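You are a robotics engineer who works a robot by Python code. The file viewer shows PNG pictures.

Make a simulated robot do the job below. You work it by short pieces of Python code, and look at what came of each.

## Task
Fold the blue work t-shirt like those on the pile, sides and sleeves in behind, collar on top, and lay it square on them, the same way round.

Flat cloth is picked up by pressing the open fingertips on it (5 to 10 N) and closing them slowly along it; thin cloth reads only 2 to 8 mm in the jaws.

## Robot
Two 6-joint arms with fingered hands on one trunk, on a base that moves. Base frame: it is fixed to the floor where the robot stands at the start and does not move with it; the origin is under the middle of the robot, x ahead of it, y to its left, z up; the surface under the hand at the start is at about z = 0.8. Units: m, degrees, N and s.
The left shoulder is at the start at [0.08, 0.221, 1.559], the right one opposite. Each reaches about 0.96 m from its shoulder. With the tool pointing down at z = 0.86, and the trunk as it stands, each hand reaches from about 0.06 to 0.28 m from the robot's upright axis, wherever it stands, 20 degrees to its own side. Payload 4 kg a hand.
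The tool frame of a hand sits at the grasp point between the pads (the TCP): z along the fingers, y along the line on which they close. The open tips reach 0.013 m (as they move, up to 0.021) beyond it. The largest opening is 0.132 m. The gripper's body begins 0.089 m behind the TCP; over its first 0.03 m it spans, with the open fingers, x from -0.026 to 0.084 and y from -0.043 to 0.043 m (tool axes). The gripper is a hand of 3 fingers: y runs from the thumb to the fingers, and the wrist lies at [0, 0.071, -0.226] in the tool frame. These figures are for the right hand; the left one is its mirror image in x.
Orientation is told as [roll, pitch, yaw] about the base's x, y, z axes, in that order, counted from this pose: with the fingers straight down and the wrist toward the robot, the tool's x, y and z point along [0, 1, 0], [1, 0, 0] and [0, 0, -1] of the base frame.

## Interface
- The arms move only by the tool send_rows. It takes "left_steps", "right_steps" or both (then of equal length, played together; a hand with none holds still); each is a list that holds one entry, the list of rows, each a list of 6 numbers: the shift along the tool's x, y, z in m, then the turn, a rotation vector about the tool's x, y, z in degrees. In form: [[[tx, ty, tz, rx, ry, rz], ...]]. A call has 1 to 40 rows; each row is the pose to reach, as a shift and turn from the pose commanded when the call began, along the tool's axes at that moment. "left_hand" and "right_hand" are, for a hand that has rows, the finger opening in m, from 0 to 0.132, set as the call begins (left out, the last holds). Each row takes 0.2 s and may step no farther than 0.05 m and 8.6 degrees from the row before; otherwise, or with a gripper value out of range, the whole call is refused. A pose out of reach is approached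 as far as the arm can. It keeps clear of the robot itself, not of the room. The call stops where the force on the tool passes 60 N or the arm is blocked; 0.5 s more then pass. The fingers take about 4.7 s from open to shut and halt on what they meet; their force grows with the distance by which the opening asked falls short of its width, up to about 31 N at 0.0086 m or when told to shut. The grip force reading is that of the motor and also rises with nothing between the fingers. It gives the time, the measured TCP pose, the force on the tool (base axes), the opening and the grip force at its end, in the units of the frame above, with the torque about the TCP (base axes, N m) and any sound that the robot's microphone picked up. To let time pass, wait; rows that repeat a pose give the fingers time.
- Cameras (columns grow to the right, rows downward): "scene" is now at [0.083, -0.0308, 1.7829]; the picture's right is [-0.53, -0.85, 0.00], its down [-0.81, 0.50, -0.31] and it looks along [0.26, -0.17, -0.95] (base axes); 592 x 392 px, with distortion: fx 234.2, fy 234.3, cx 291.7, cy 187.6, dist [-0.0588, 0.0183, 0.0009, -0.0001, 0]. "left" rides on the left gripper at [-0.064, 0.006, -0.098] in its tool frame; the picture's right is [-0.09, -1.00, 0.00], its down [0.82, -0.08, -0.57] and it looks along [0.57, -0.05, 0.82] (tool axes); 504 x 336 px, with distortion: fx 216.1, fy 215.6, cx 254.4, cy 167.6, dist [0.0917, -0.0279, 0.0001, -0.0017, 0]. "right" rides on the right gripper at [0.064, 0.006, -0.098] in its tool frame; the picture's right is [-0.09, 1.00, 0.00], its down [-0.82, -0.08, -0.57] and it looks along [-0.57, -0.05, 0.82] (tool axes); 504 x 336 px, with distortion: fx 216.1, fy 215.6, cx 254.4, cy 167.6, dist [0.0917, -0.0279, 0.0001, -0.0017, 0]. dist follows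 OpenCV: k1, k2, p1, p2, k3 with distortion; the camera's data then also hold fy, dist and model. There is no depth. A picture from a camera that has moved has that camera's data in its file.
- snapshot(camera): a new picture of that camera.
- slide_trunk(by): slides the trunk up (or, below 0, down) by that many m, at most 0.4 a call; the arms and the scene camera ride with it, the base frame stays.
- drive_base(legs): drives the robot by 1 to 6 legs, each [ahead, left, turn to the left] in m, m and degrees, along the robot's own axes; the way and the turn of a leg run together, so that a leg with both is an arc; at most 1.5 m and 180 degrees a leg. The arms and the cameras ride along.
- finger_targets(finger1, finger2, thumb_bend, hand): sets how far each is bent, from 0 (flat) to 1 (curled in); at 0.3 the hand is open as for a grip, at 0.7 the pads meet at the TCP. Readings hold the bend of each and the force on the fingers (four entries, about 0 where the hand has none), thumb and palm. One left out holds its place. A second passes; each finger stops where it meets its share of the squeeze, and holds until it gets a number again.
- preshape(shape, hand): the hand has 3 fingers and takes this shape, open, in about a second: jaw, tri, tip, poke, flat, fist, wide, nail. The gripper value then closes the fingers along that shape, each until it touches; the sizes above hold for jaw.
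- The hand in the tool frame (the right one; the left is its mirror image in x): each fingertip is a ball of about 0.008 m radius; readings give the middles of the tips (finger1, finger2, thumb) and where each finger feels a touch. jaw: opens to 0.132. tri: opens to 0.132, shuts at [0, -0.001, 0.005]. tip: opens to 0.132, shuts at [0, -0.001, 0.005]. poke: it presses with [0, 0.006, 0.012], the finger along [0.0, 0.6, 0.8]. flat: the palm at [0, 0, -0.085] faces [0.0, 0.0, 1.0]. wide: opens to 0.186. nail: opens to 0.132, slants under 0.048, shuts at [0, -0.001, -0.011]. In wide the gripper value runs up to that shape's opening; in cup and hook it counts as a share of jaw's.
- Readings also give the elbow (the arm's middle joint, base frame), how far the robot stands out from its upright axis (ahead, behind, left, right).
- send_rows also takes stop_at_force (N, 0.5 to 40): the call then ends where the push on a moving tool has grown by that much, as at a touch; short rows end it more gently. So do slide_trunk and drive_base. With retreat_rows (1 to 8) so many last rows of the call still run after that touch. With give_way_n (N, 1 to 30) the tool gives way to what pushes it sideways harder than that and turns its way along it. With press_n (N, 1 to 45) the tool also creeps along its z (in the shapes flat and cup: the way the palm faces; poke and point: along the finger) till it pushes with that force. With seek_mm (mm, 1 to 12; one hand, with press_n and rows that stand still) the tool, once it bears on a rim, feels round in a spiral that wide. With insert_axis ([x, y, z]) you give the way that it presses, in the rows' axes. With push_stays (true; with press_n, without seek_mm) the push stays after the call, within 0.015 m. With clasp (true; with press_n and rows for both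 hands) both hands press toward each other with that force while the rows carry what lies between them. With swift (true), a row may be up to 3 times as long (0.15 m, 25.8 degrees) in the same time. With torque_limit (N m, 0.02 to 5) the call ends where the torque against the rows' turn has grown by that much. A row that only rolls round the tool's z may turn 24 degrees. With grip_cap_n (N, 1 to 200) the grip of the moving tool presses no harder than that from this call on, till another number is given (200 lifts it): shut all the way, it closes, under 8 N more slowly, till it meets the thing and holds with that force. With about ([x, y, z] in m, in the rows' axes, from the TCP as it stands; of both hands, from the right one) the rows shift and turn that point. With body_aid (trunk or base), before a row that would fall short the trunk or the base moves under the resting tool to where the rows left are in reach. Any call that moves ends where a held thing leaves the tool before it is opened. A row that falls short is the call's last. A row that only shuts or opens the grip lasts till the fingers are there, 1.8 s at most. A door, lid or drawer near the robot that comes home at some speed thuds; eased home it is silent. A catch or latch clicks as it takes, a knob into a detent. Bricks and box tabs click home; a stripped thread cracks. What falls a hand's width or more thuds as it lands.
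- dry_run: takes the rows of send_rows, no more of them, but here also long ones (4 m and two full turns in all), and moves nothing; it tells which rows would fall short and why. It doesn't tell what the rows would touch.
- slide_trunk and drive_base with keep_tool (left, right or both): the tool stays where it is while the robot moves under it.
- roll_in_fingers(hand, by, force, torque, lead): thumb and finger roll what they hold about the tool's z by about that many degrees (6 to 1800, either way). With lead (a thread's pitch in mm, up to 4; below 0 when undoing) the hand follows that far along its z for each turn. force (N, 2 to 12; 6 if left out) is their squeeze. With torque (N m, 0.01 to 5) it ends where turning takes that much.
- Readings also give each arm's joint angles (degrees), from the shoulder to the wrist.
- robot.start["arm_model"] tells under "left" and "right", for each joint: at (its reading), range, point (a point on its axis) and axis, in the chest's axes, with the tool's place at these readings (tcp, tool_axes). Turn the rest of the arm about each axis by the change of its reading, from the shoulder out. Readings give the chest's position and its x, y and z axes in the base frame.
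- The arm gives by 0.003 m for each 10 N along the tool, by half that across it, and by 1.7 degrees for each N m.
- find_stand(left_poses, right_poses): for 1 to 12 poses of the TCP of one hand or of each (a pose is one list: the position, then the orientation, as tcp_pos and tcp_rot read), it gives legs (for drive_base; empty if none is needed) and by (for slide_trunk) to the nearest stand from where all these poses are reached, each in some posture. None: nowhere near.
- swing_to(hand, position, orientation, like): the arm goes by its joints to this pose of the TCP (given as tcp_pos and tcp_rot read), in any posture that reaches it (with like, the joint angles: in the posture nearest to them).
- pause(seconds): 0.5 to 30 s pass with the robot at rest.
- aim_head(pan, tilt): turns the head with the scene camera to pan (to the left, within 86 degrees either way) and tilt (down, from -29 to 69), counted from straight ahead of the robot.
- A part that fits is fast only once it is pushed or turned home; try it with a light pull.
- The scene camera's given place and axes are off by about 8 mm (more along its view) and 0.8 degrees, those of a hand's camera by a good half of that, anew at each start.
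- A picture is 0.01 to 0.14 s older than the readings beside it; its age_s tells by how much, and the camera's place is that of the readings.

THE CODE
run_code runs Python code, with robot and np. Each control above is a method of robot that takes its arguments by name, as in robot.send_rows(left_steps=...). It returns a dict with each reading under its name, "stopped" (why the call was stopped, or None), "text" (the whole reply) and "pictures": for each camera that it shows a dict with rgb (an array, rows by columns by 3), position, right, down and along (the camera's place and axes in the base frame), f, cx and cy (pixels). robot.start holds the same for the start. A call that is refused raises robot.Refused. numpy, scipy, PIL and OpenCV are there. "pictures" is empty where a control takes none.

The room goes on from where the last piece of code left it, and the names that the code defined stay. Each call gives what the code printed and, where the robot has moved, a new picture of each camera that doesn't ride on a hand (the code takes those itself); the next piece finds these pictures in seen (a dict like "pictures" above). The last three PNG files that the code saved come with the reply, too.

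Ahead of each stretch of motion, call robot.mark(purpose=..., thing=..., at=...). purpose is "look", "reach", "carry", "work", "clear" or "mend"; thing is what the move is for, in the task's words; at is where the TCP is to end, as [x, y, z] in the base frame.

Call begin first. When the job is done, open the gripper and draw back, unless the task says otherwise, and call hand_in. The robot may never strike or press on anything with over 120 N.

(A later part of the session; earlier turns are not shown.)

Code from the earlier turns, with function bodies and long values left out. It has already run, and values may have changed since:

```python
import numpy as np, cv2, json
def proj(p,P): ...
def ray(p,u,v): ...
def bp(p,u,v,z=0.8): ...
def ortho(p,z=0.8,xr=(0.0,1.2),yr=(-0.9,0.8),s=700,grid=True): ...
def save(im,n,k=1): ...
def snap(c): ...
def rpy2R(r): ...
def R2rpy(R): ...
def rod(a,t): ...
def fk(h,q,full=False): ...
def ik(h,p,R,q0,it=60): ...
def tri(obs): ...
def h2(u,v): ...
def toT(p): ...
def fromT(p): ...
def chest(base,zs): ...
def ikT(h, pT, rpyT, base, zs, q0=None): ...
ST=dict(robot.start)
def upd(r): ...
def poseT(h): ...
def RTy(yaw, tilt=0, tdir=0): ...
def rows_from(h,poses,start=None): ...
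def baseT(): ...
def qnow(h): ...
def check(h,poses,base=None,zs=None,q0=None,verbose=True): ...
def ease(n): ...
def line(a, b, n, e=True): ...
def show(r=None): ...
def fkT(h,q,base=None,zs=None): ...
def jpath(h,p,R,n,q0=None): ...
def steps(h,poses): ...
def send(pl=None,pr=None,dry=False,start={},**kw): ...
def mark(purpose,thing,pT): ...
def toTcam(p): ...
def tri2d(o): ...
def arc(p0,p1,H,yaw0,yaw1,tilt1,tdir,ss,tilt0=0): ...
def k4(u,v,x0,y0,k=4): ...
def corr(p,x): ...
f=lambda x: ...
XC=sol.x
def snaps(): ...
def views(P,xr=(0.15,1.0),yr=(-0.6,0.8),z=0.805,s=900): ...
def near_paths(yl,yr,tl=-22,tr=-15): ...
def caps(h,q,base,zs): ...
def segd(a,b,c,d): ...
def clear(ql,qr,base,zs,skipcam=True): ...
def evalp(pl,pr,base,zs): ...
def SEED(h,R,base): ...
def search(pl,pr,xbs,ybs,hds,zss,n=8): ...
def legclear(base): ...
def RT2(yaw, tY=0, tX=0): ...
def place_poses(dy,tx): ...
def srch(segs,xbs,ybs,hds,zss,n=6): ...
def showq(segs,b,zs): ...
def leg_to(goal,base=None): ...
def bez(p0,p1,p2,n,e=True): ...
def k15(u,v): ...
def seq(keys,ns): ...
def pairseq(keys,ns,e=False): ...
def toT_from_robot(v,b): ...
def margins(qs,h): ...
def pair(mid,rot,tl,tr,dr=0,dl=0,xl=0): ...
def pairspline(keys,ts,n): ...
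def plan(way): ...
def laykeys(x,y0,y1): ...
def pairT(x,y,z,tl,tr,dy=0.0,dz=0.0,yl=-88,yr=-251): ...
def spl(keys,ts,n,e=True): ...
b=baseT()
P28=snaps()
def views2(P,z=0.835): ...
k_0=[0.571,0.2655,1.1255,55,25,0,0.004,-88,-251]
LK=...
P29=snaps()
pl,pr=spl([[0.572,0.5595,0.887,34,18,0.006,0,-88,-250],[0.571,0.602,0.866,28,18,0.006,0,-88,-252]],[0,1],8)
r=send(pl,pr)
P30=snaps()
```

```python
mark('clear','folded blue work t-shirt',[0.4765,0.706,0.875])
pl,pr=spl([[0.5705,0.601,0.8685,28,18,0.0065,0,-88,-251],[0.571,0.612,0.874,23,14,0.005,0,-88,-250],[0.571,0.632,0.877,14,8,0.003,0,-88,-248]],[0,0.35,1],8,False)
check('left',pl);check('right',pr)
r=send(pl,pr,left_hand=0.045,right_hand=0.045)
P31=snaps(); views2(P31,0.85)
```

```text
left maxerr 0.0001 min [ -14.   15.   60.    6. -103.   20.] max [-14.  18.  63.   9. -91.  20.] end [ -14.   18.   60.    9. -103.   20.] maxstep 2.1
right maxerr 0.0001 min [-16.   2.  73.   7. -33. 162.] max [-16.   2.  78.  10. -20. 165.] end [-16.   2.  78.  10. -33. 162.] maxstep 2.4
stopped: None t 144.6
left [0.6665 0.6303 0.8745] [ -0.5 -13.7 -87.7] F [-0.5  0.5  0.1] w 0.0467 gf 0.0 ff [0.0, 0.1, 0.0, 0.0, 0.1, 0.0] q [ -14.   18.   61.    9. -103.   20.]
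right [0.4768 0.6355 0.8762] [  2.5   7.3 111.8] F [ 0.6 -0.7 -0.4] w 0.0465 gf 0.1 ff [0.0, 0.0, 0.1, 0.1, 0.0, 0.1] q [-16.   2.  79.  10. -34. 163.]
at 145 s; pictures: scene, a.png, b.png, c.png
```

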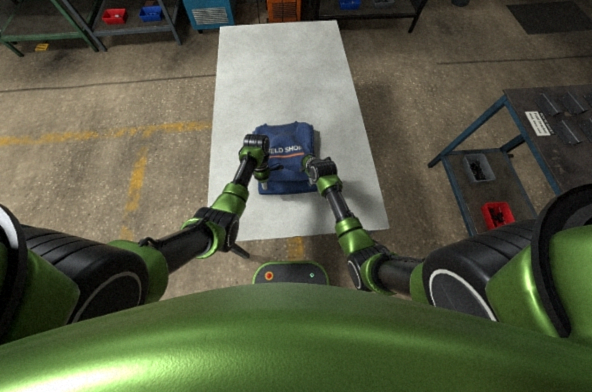

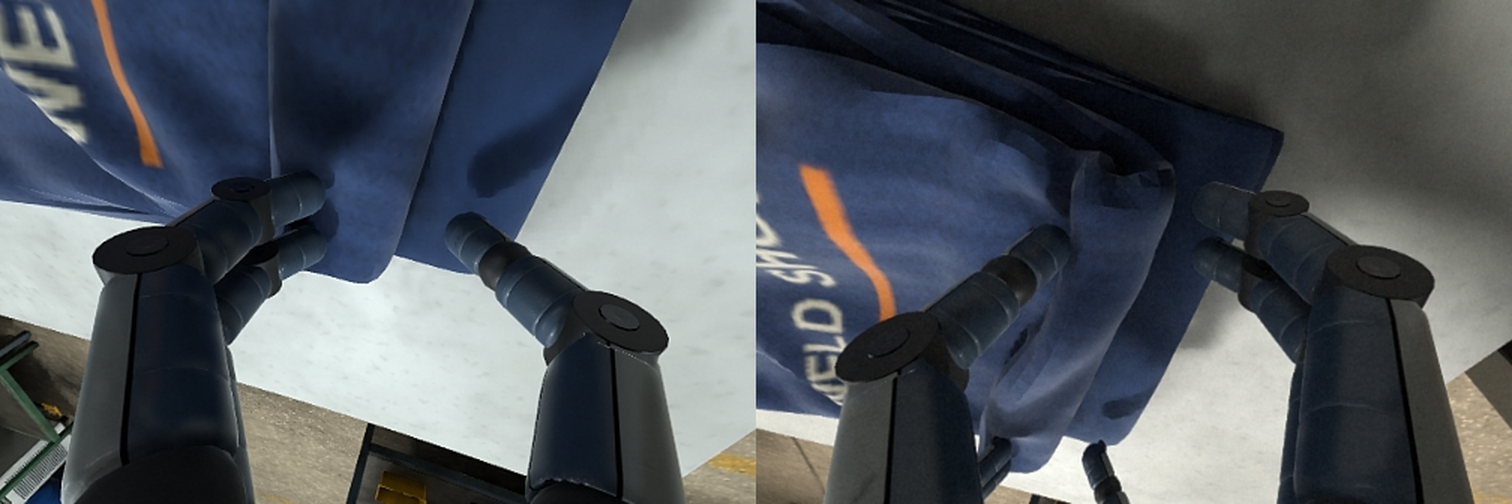

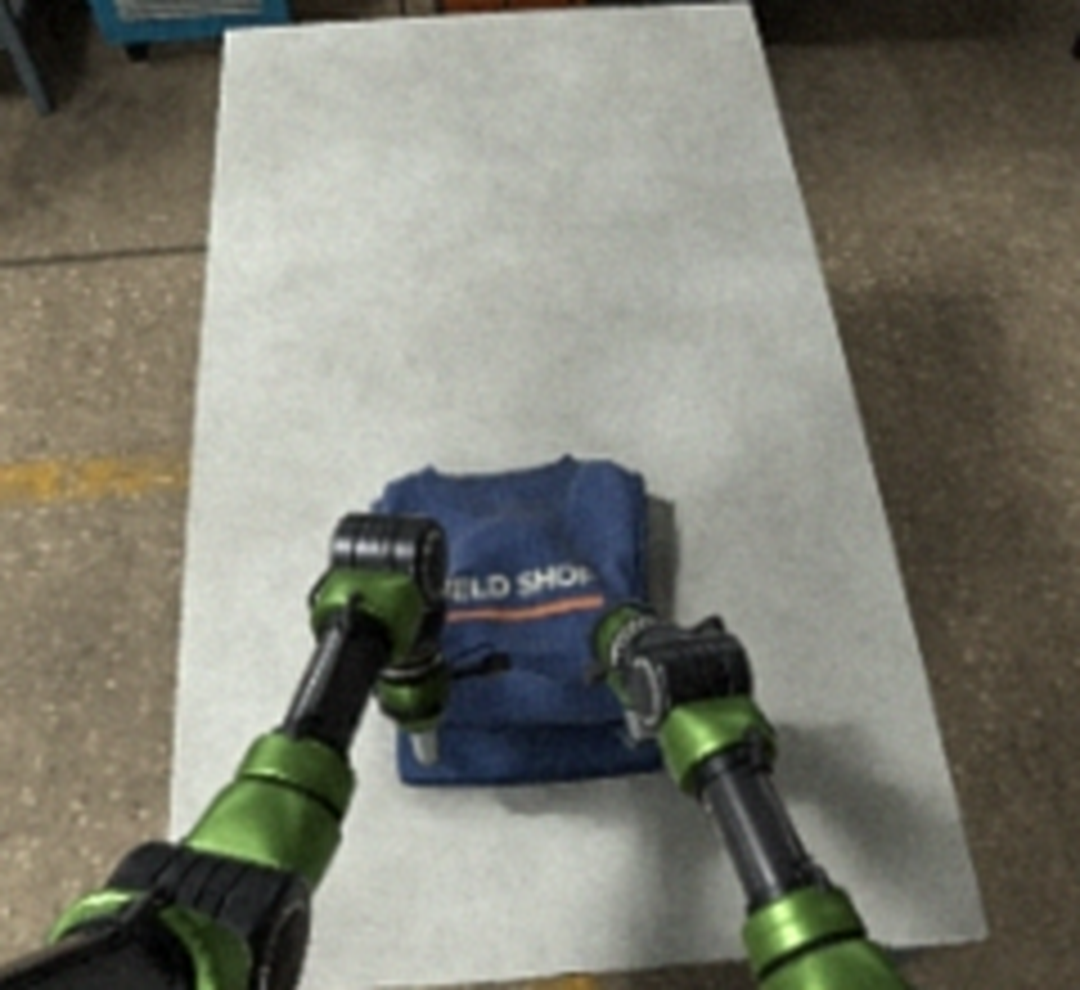

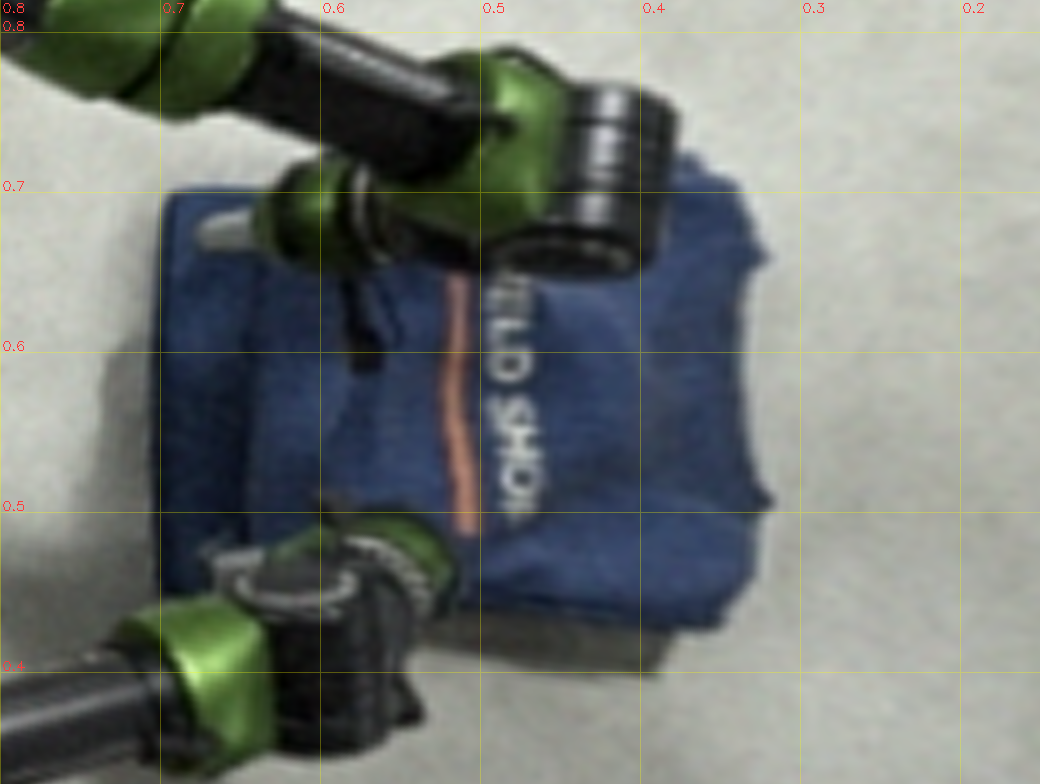

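```python
mark('work','smooth the fold of the blue work t-shirt flat on the pile',[0.4765,0.712,0.872])
pl=seq([([0.6665,0.630,0.875],-88,-14,0),([0.666,0.622,0.879],-88,-8,0),([0.666,0.620,0.866],-88,-7,0)],[5,4])
pr=seq([([0.4768,0.6355,0.8762],-248,-8,0),([0.477,0.628,0.874],-248,-3,0),([0.477,0.624,0.869],-248,-1,0)],[5,4])
check('left',pl);check('right',pr)
r=send(pl,pr,left_hand=0.088,right_hand=0.055)
P32=snaps(); views2(P32,0.85)
```

```text
left maxerr 0.0002 min [ -13.   20.   43.    9. -105.   18.] max [ -12.   28.   58.   10. -102.   19.] end [ -12.   28.   43.   10. -102.   18.] maxstep 2.3
right maxerr 0.0002 min [-16.   3.  71.  11. -39. 162.] max [-15.   8.  77.  12. -34. 162.] end [-15.   8.  71.  12. -39. 162.] maxstep 1.0
stopped: None t 146.8
left [0.6659 0.6199 0.8655] [ -0.1  -6.8 -87.8] F [-0.3  0.3 -0.4] w 0.0873 gf 0.0 ff [0.0, 0.0, 0.1, 0.0, 0.0, 0.0] q [ -12.   27.   45.   10. -103.   18.]
right [0.4763 0.6239 0.869 ] [  0.6   1.1 112.2] F [ 0.2 -0.3  0. ] w 0.0555 gf 0.1 ff [0.0, 0.1, 0.1, 0.0, 0.0, 0.1] q [-15.   7.  72.  11. -40. 162.]
at 147 s; pictures: scene, a.png, b.png, c.png
```

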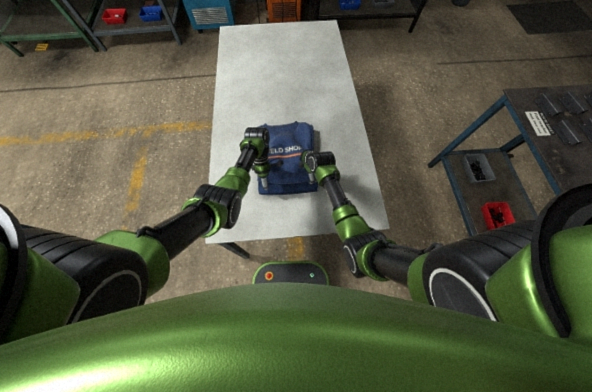

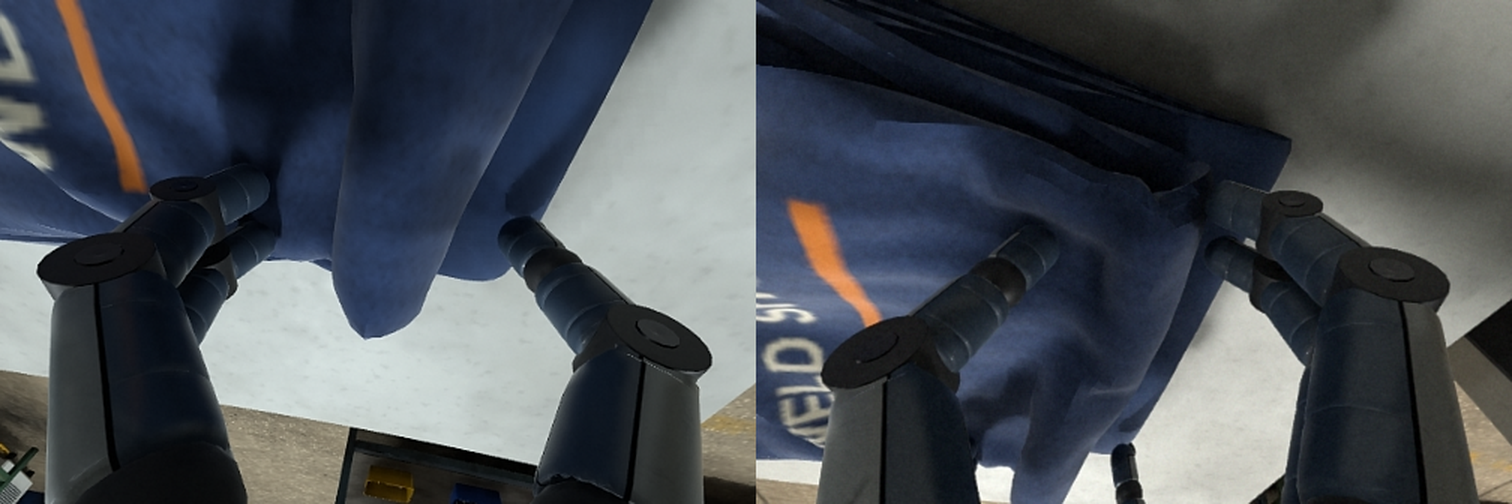

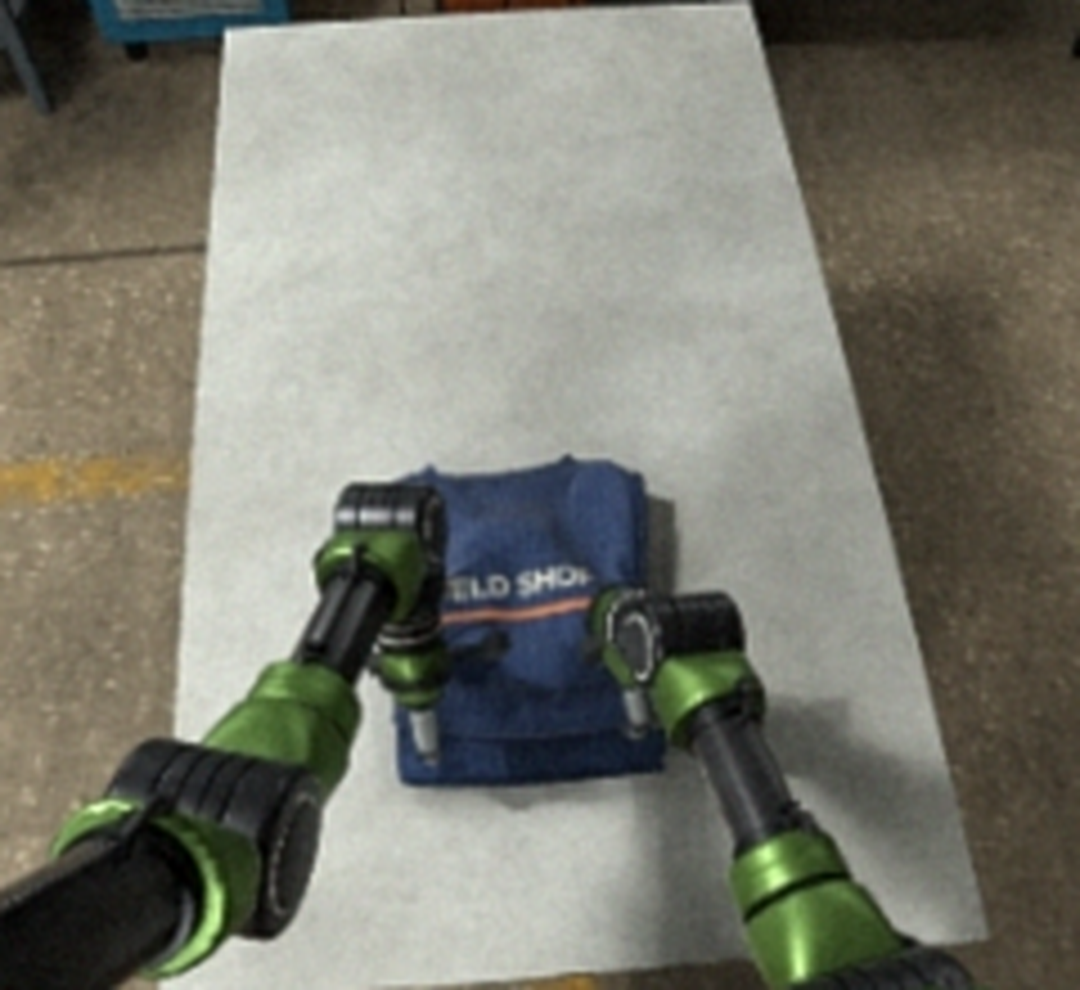

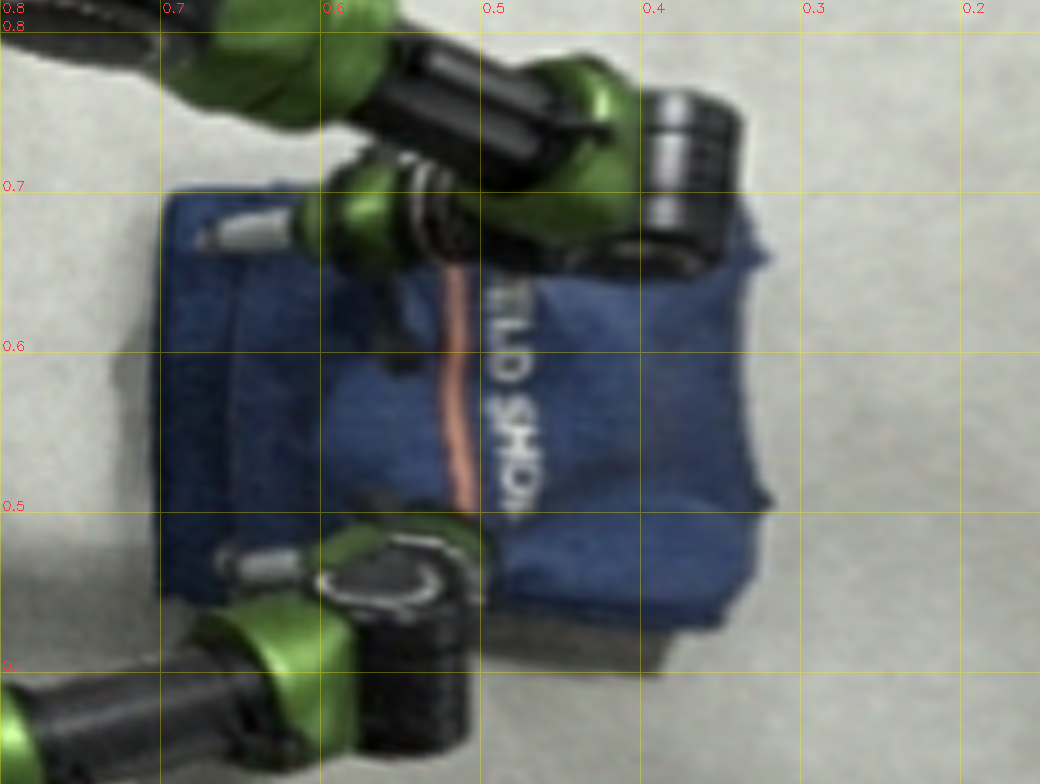

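```python
pl=seq([([0.666,0.620,0.8655],-88,-7,0),([0.666,0.640,0.871],-88,-7,0),([0.666,0.715,0.868],-86,-8,0),([0.672,0.735,0.90],-84,-14,0)],[3,9,3])
pr=seq([([0.4765,0.624,0.869],-248,-1,0),([0.4765,0.640,0.877],-248,-1,0),([0.4765,0.700,0.875],-246,-1,0),([0.472,0.72,0.905],-242,-3,0)],[3,9,3])
check('left',pl);check('right',pr)
r=send(pl,pr)
P33=snaps(); views2(P33,0.85)
```

```text
left maxerr 0.0002 min [ -17.    0.   46.   10. -111.   18.] max [ -12.   26.   88.   14. -104.   29.] end [ -17.    0.   88.   14. -111.   29.] maxstep 5.8
right maxerr 0.0001 min [-16.  -9.  72.  11. -46. 157.] max [-15.   7.  95.  14. -40. 163.] end [-16.  -9.  95.  14. -46. 157.] maxstep 3.3
stopped: None t 151.1
left [0.6723 0.7349 0.8997] [ -1.7 -13.8 -84. ] F [-0.1  0.1 -0.4] w 0.0877 gf 0.0 ff [0.0, 0.0, 0.1, 0.1, 0.0, 0.0] q [ -17.   -0.   88.   14. -111.   28.]
right [0.4722 0.7204 0.905 ] [  1.3   2.4 117.9] F [ 0.5 -0.1 -0.7] w 0.0551 gf 0.1 ff [0.0, 0.0, 0.0, 0.0, 0.1, 0.0] q [-16.  -9.  96.  13. -46. 158.]
at 151 s; pictures: scene, a.png, b.png, c.png
```

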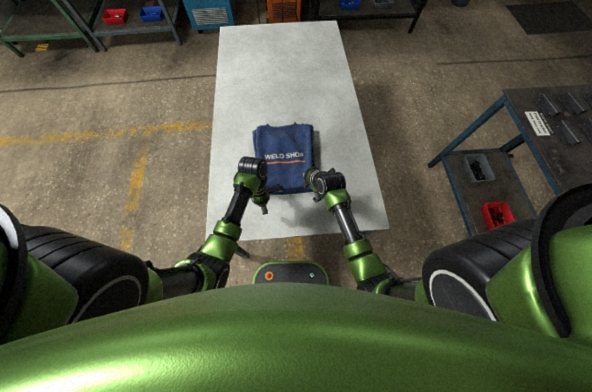

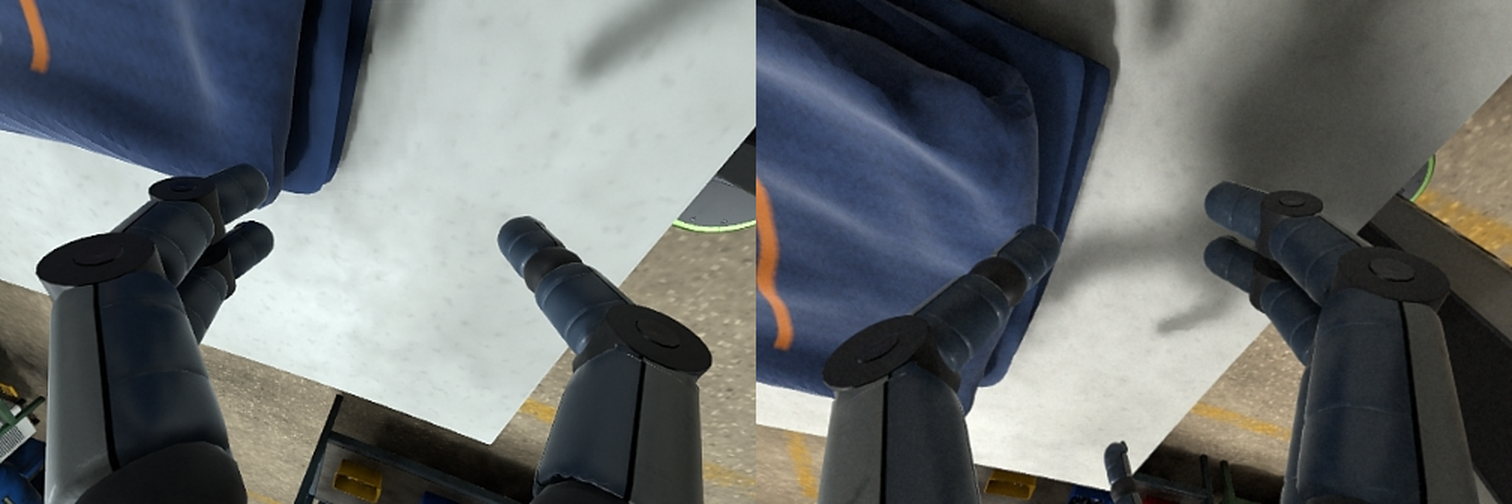

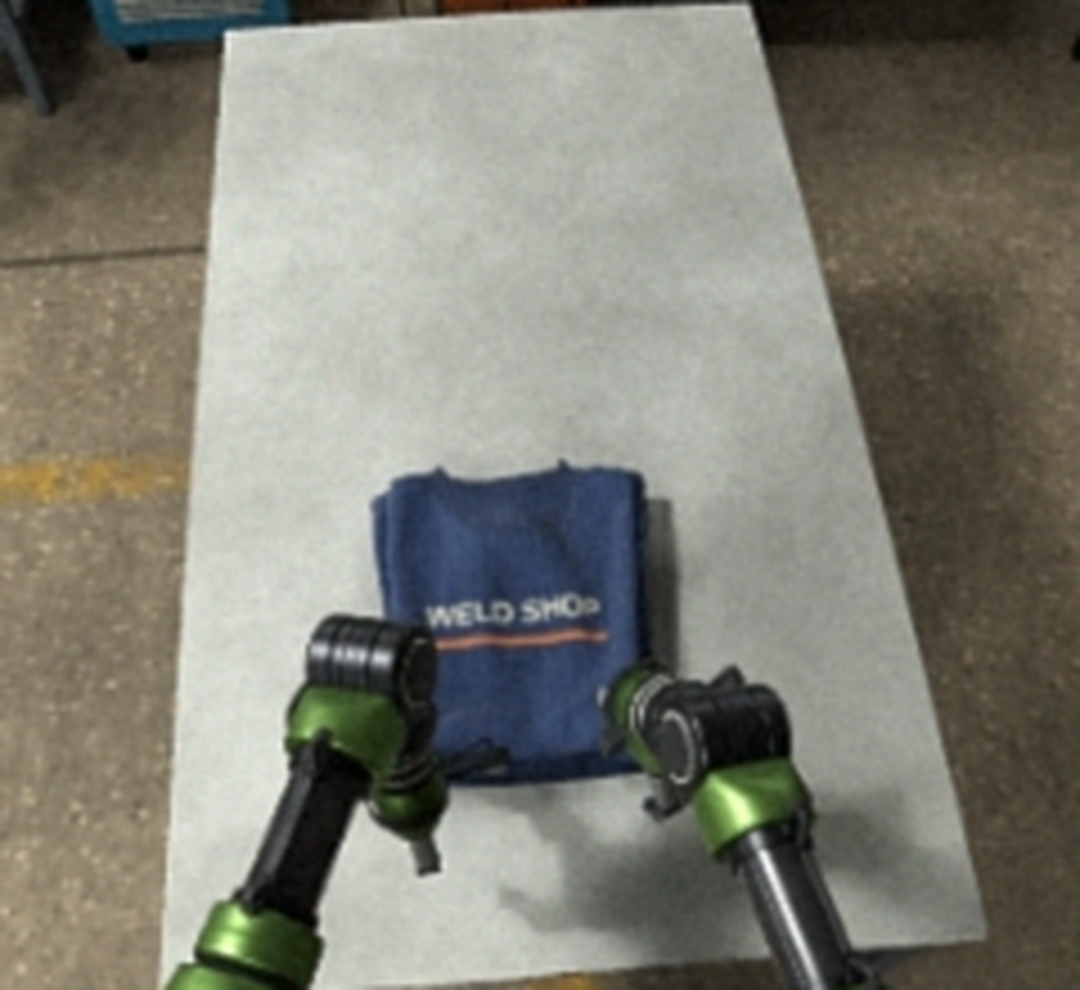

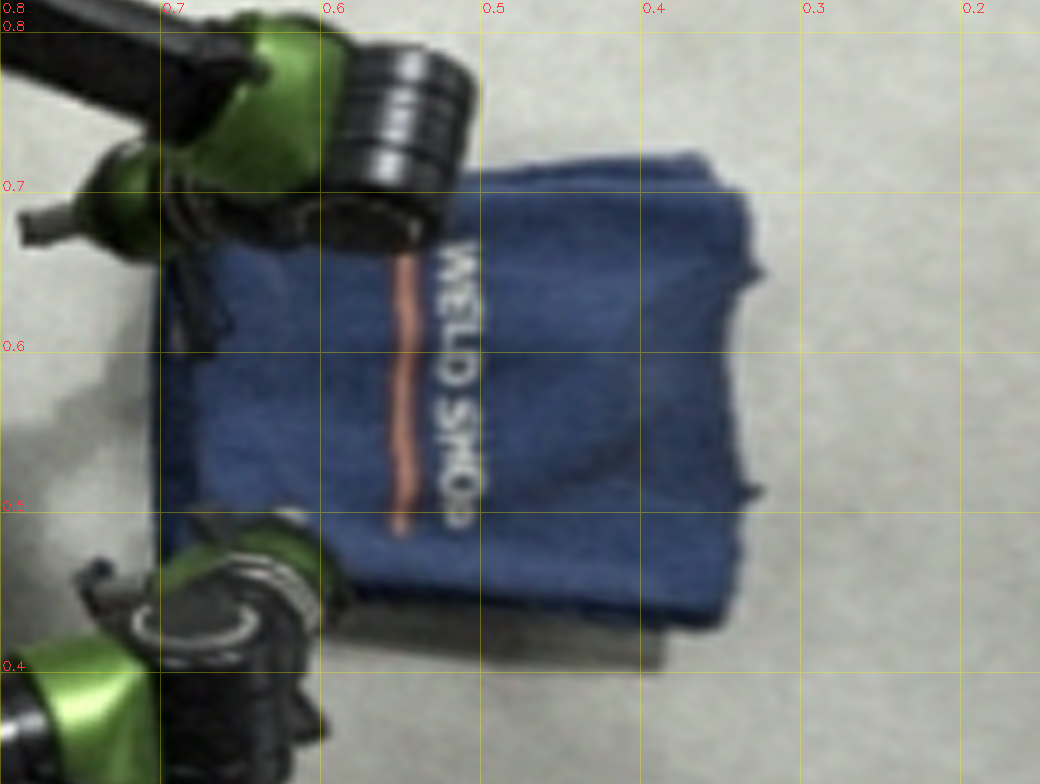

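```python
mark('clear','folded blue work t-shirt',[0.29,0.66,1.02])
pl=line((poseT('left')[0],-84,14,-90),([0.84,0.70,1.04],-80,40,-90),10)
pr=line((poseT('right')[0],-242,3,-90),([0.29,0.66,1.02],-262,5,-90),10)
check('left',pl);check('right',pr)
d=robot.dry_run(left_steps=[rows_from('left',pl)],right_steps=[rows_from('right',pr)]); print(d['text'])
if 'every row is in reach' in d['text']:
    r=send(pl,pr,left_hand=0.132,right_hand=0.132)
P34=snaps(); views2(P34,0.85)
```

```text
left maxerr 0.0000 min [ -15.  -14.   91.    6. -111.    2.] max [  12.   -1.  122.   13. -109.   28.] end [  12.  -14.  122.    7. -109.    2.] maxstep 4.6
right maxerr 0.0000 min [-14.  -9.  97.  14. -64. 154.] max [ 11.  -1. 106.  17. -47. 157.] end [ 11.  -1. 106.  17. -64. 155.] maxstep 3.4
every row is in reach
left fingertips at the last pose, as now bent (base frame): [[1.009, 0.338, 1.071], [1.032, 0.333, 1.068], [1.03, 0.417, 1.004]]
right fingertips at the last pose, as now bent (base frame): [[0.49, 0.56, 1.012], [0.514, 0.555, 1.012], [0.488, 0.488, 1.02]]
stopped: None t 153.6
left [0.8397 0.7006 1.0407] [ -8.1 -39.4 -77.3] F [-1.4  1.3  1.8] w 0.132 gf 0.1 ff [0.0, 0.0, 0.0, 0.0, 0.0, 0.0] q [  12.  -14.  122.    7. -108.    2.]
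right [0.2902 0.6591 1.0205] [ 0.8  5.  98.2] F [ 0.7 -0.6 -0.5] w 0.1316 gf 0.1 ff [0.1, 0.0, 0.0, 0.1, 0.1, 0.0] q [ 11.  -2. 107.  17. -64. 155.]
at 154 s; pictures: scene, a.png, b.png, c.png
```

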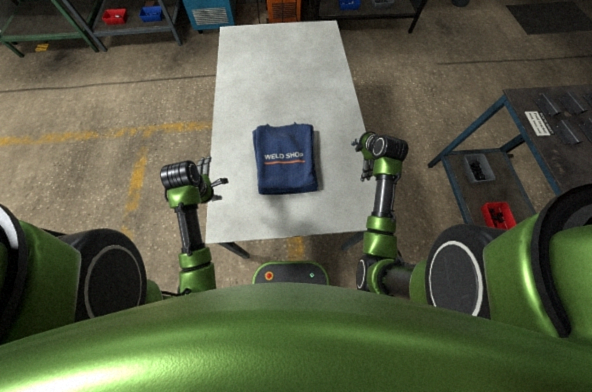

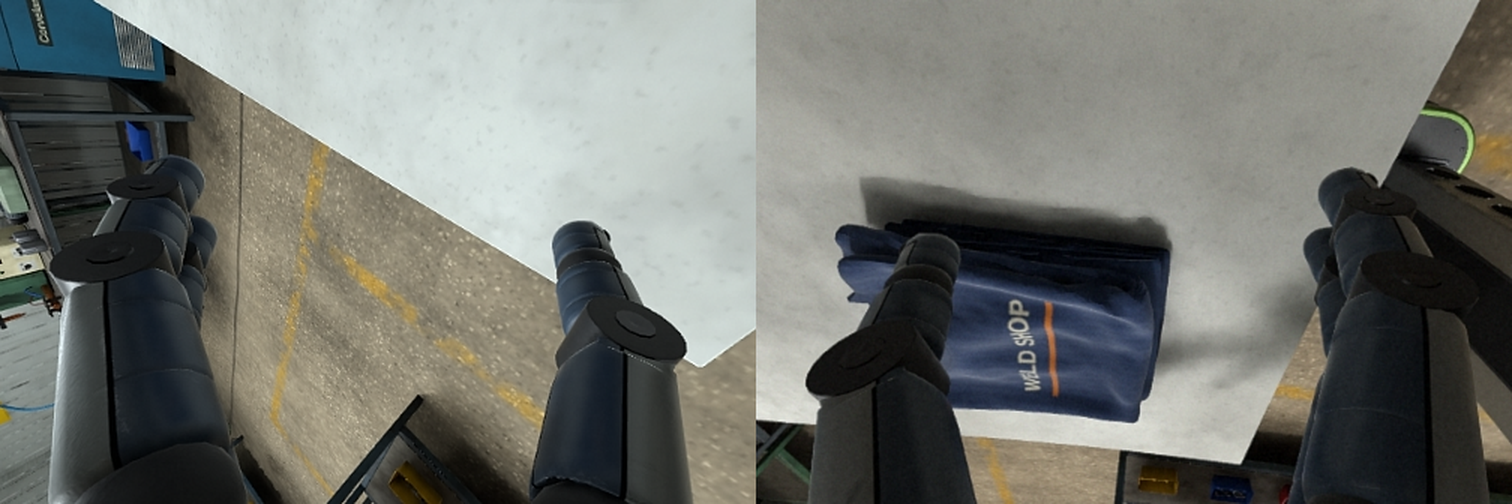

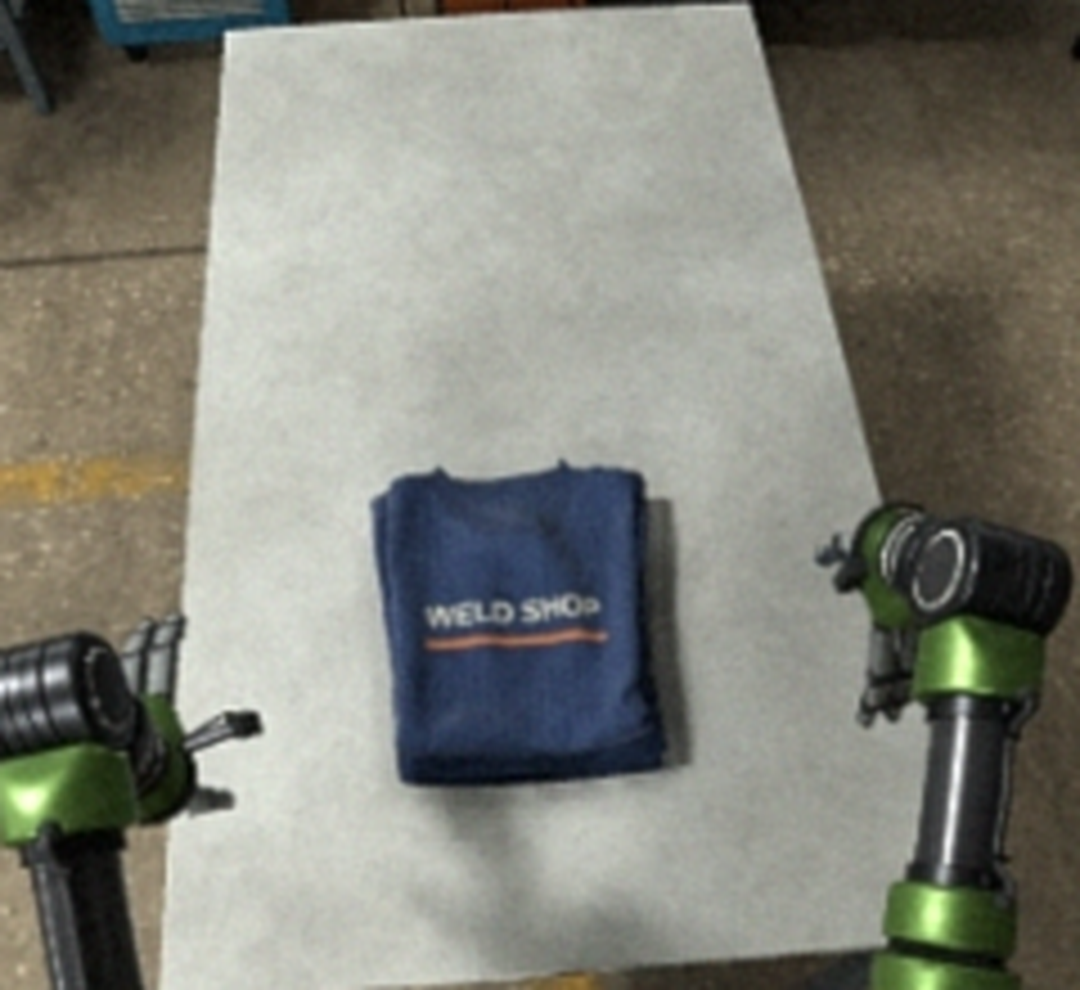

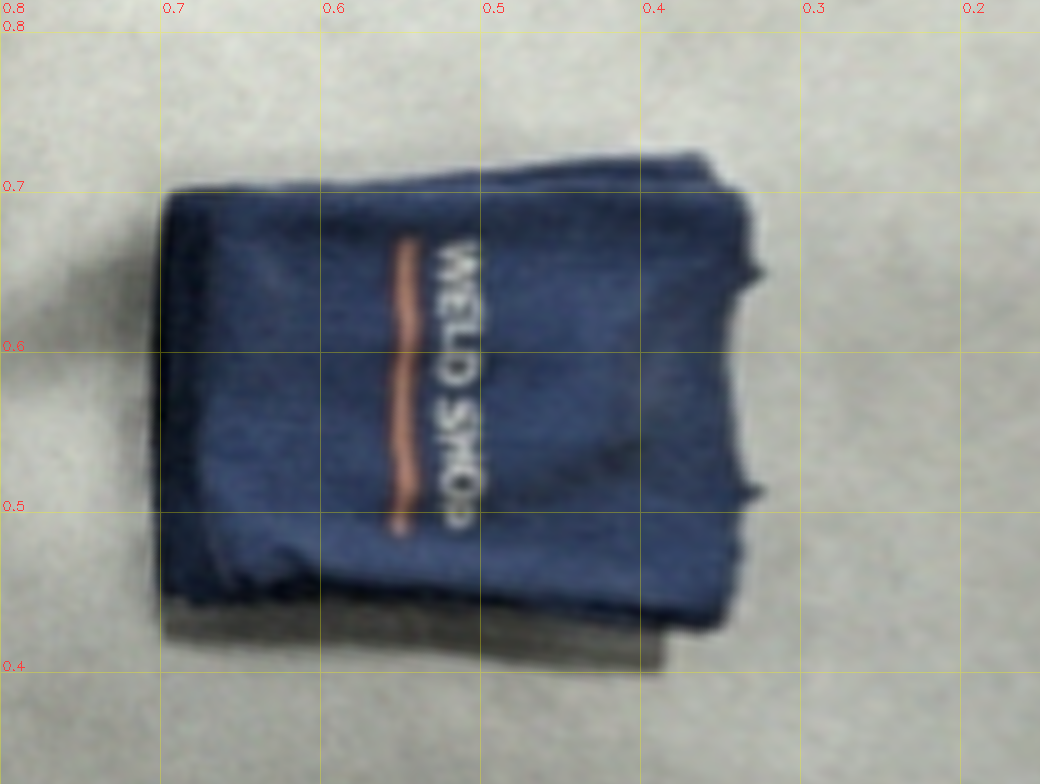

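```python
def avg(c,n=8):
    ps=[snap(c) for i in range(n)]; p=toTcam(ps[0]); p['rgb']=np.mean([q['rgb'] for q in ps],0).astype(np.uint8); return corr(p,XC) if c=='scene' else p
Sf,Rf=avg('scene'),avg('right')
g=lambda im:(255*(im/255.)**0.65).astype(np.uint8)
save(g(Rf['rgb'][110:300,40:300])[::-1,::-1],'a.png',5)
print('print right end',tri([(Rf,*k15(1048-756,304)),(Sf,*k4(606,637,170,20,4.5))]))
print('print left end',tri([(Rf,*k15(1056-756,396)),(Sf,*k4(427,645,170,20,4.5))]))
print('fold far corner',tri([(Rf,*k15(1137-756,421)),(Sf,*k4(400,750,170,20,4.5))]))
o1=ortho(P28['scene'],z=0.835,xr=(0.38,0.77),yr=(0.25,0.75),s=1500); o2=ortho(Sf,z=0.862,xr=(0.38,0.77),yr=(0.25,0.75),s=1500)
m=((o1[...,2].astype(int)-o1[...,0])>15).astype(np.uint8); m[:,int((0.75-0.31)*1500):]=0; m=cv2.morphologyEx(m,cv2.MORPH_CLOSE,np.ones((25,25)))
cs=max(cv2.findContours(m,cv2.RETR_EXTERNAL,cv2.CHAIN_APPROX_NONE)[0],key=len); o2=g(o2).copy(); cv2.drawContours(o2,[cs],-1,(255,0,0),1)
save(np.hstack([g(o1),o2]),'b.png')
```

```text
print right end (array([0.48812323, 0.55580455, 0.85962734]), [array([ 0.9, -0.3]), array([-0. , -0.3])])
print left end (array([0.66882595, 0.54945282, 0.85870657]), [array([ 0.8, -0.4]), array([-0. , -0.4])])
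fold far corner (array([0.69828109, 0.6665232 , 0.86580845]), [array([ 0.5, -0.3]), array([-0.1, -0.2])])
at 154 s; pictures: a.png, b.png
```

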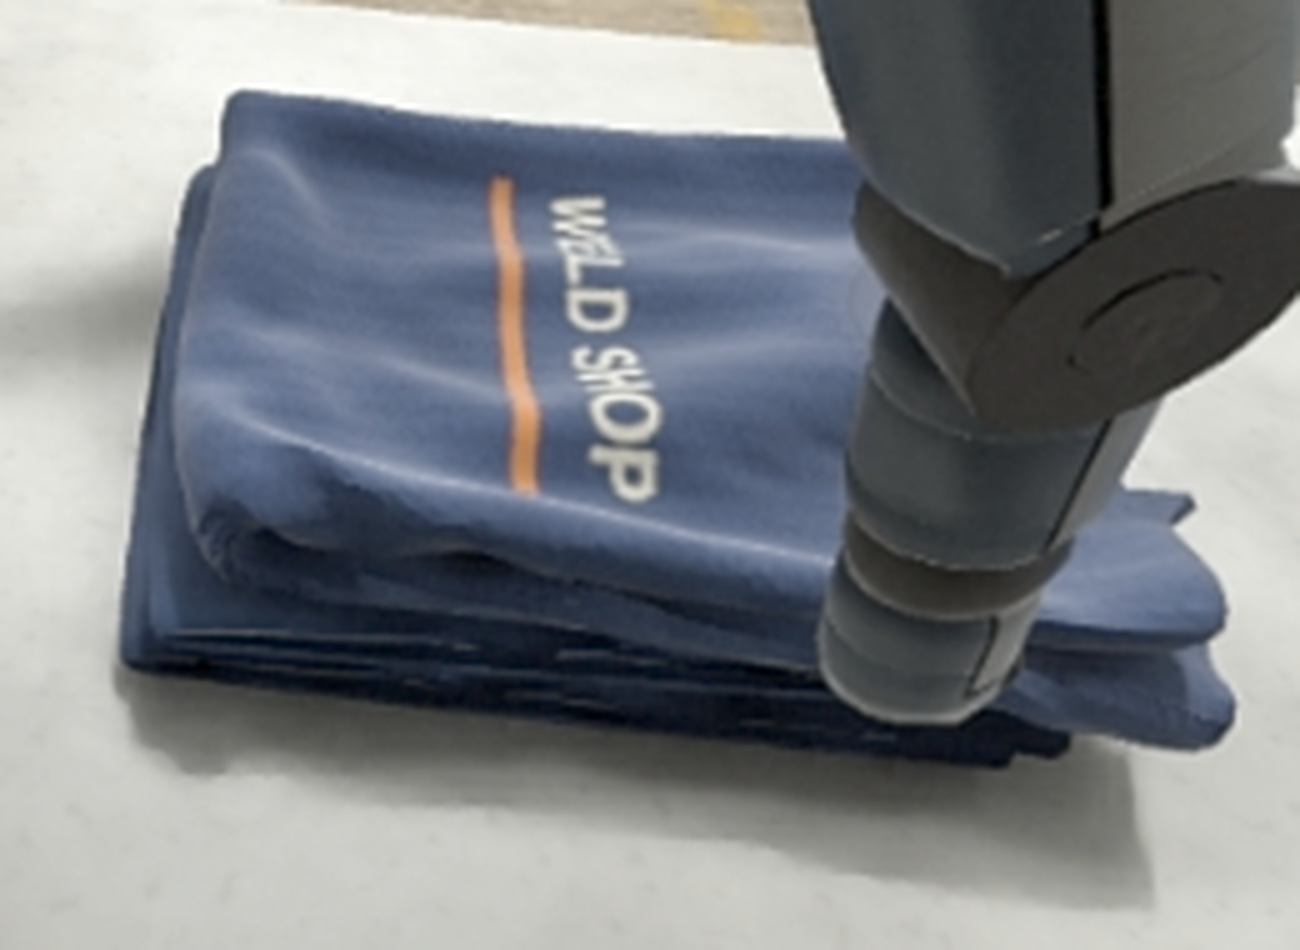

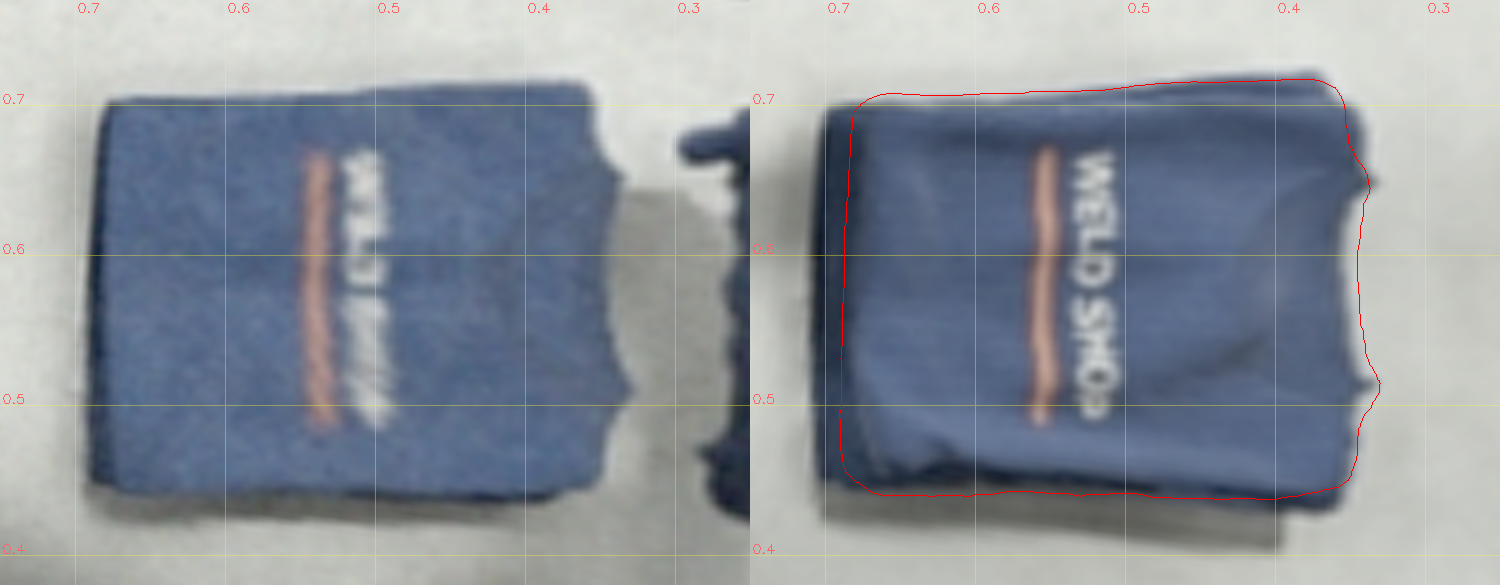

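Request:
hand_in()

```text
Handed in.
```

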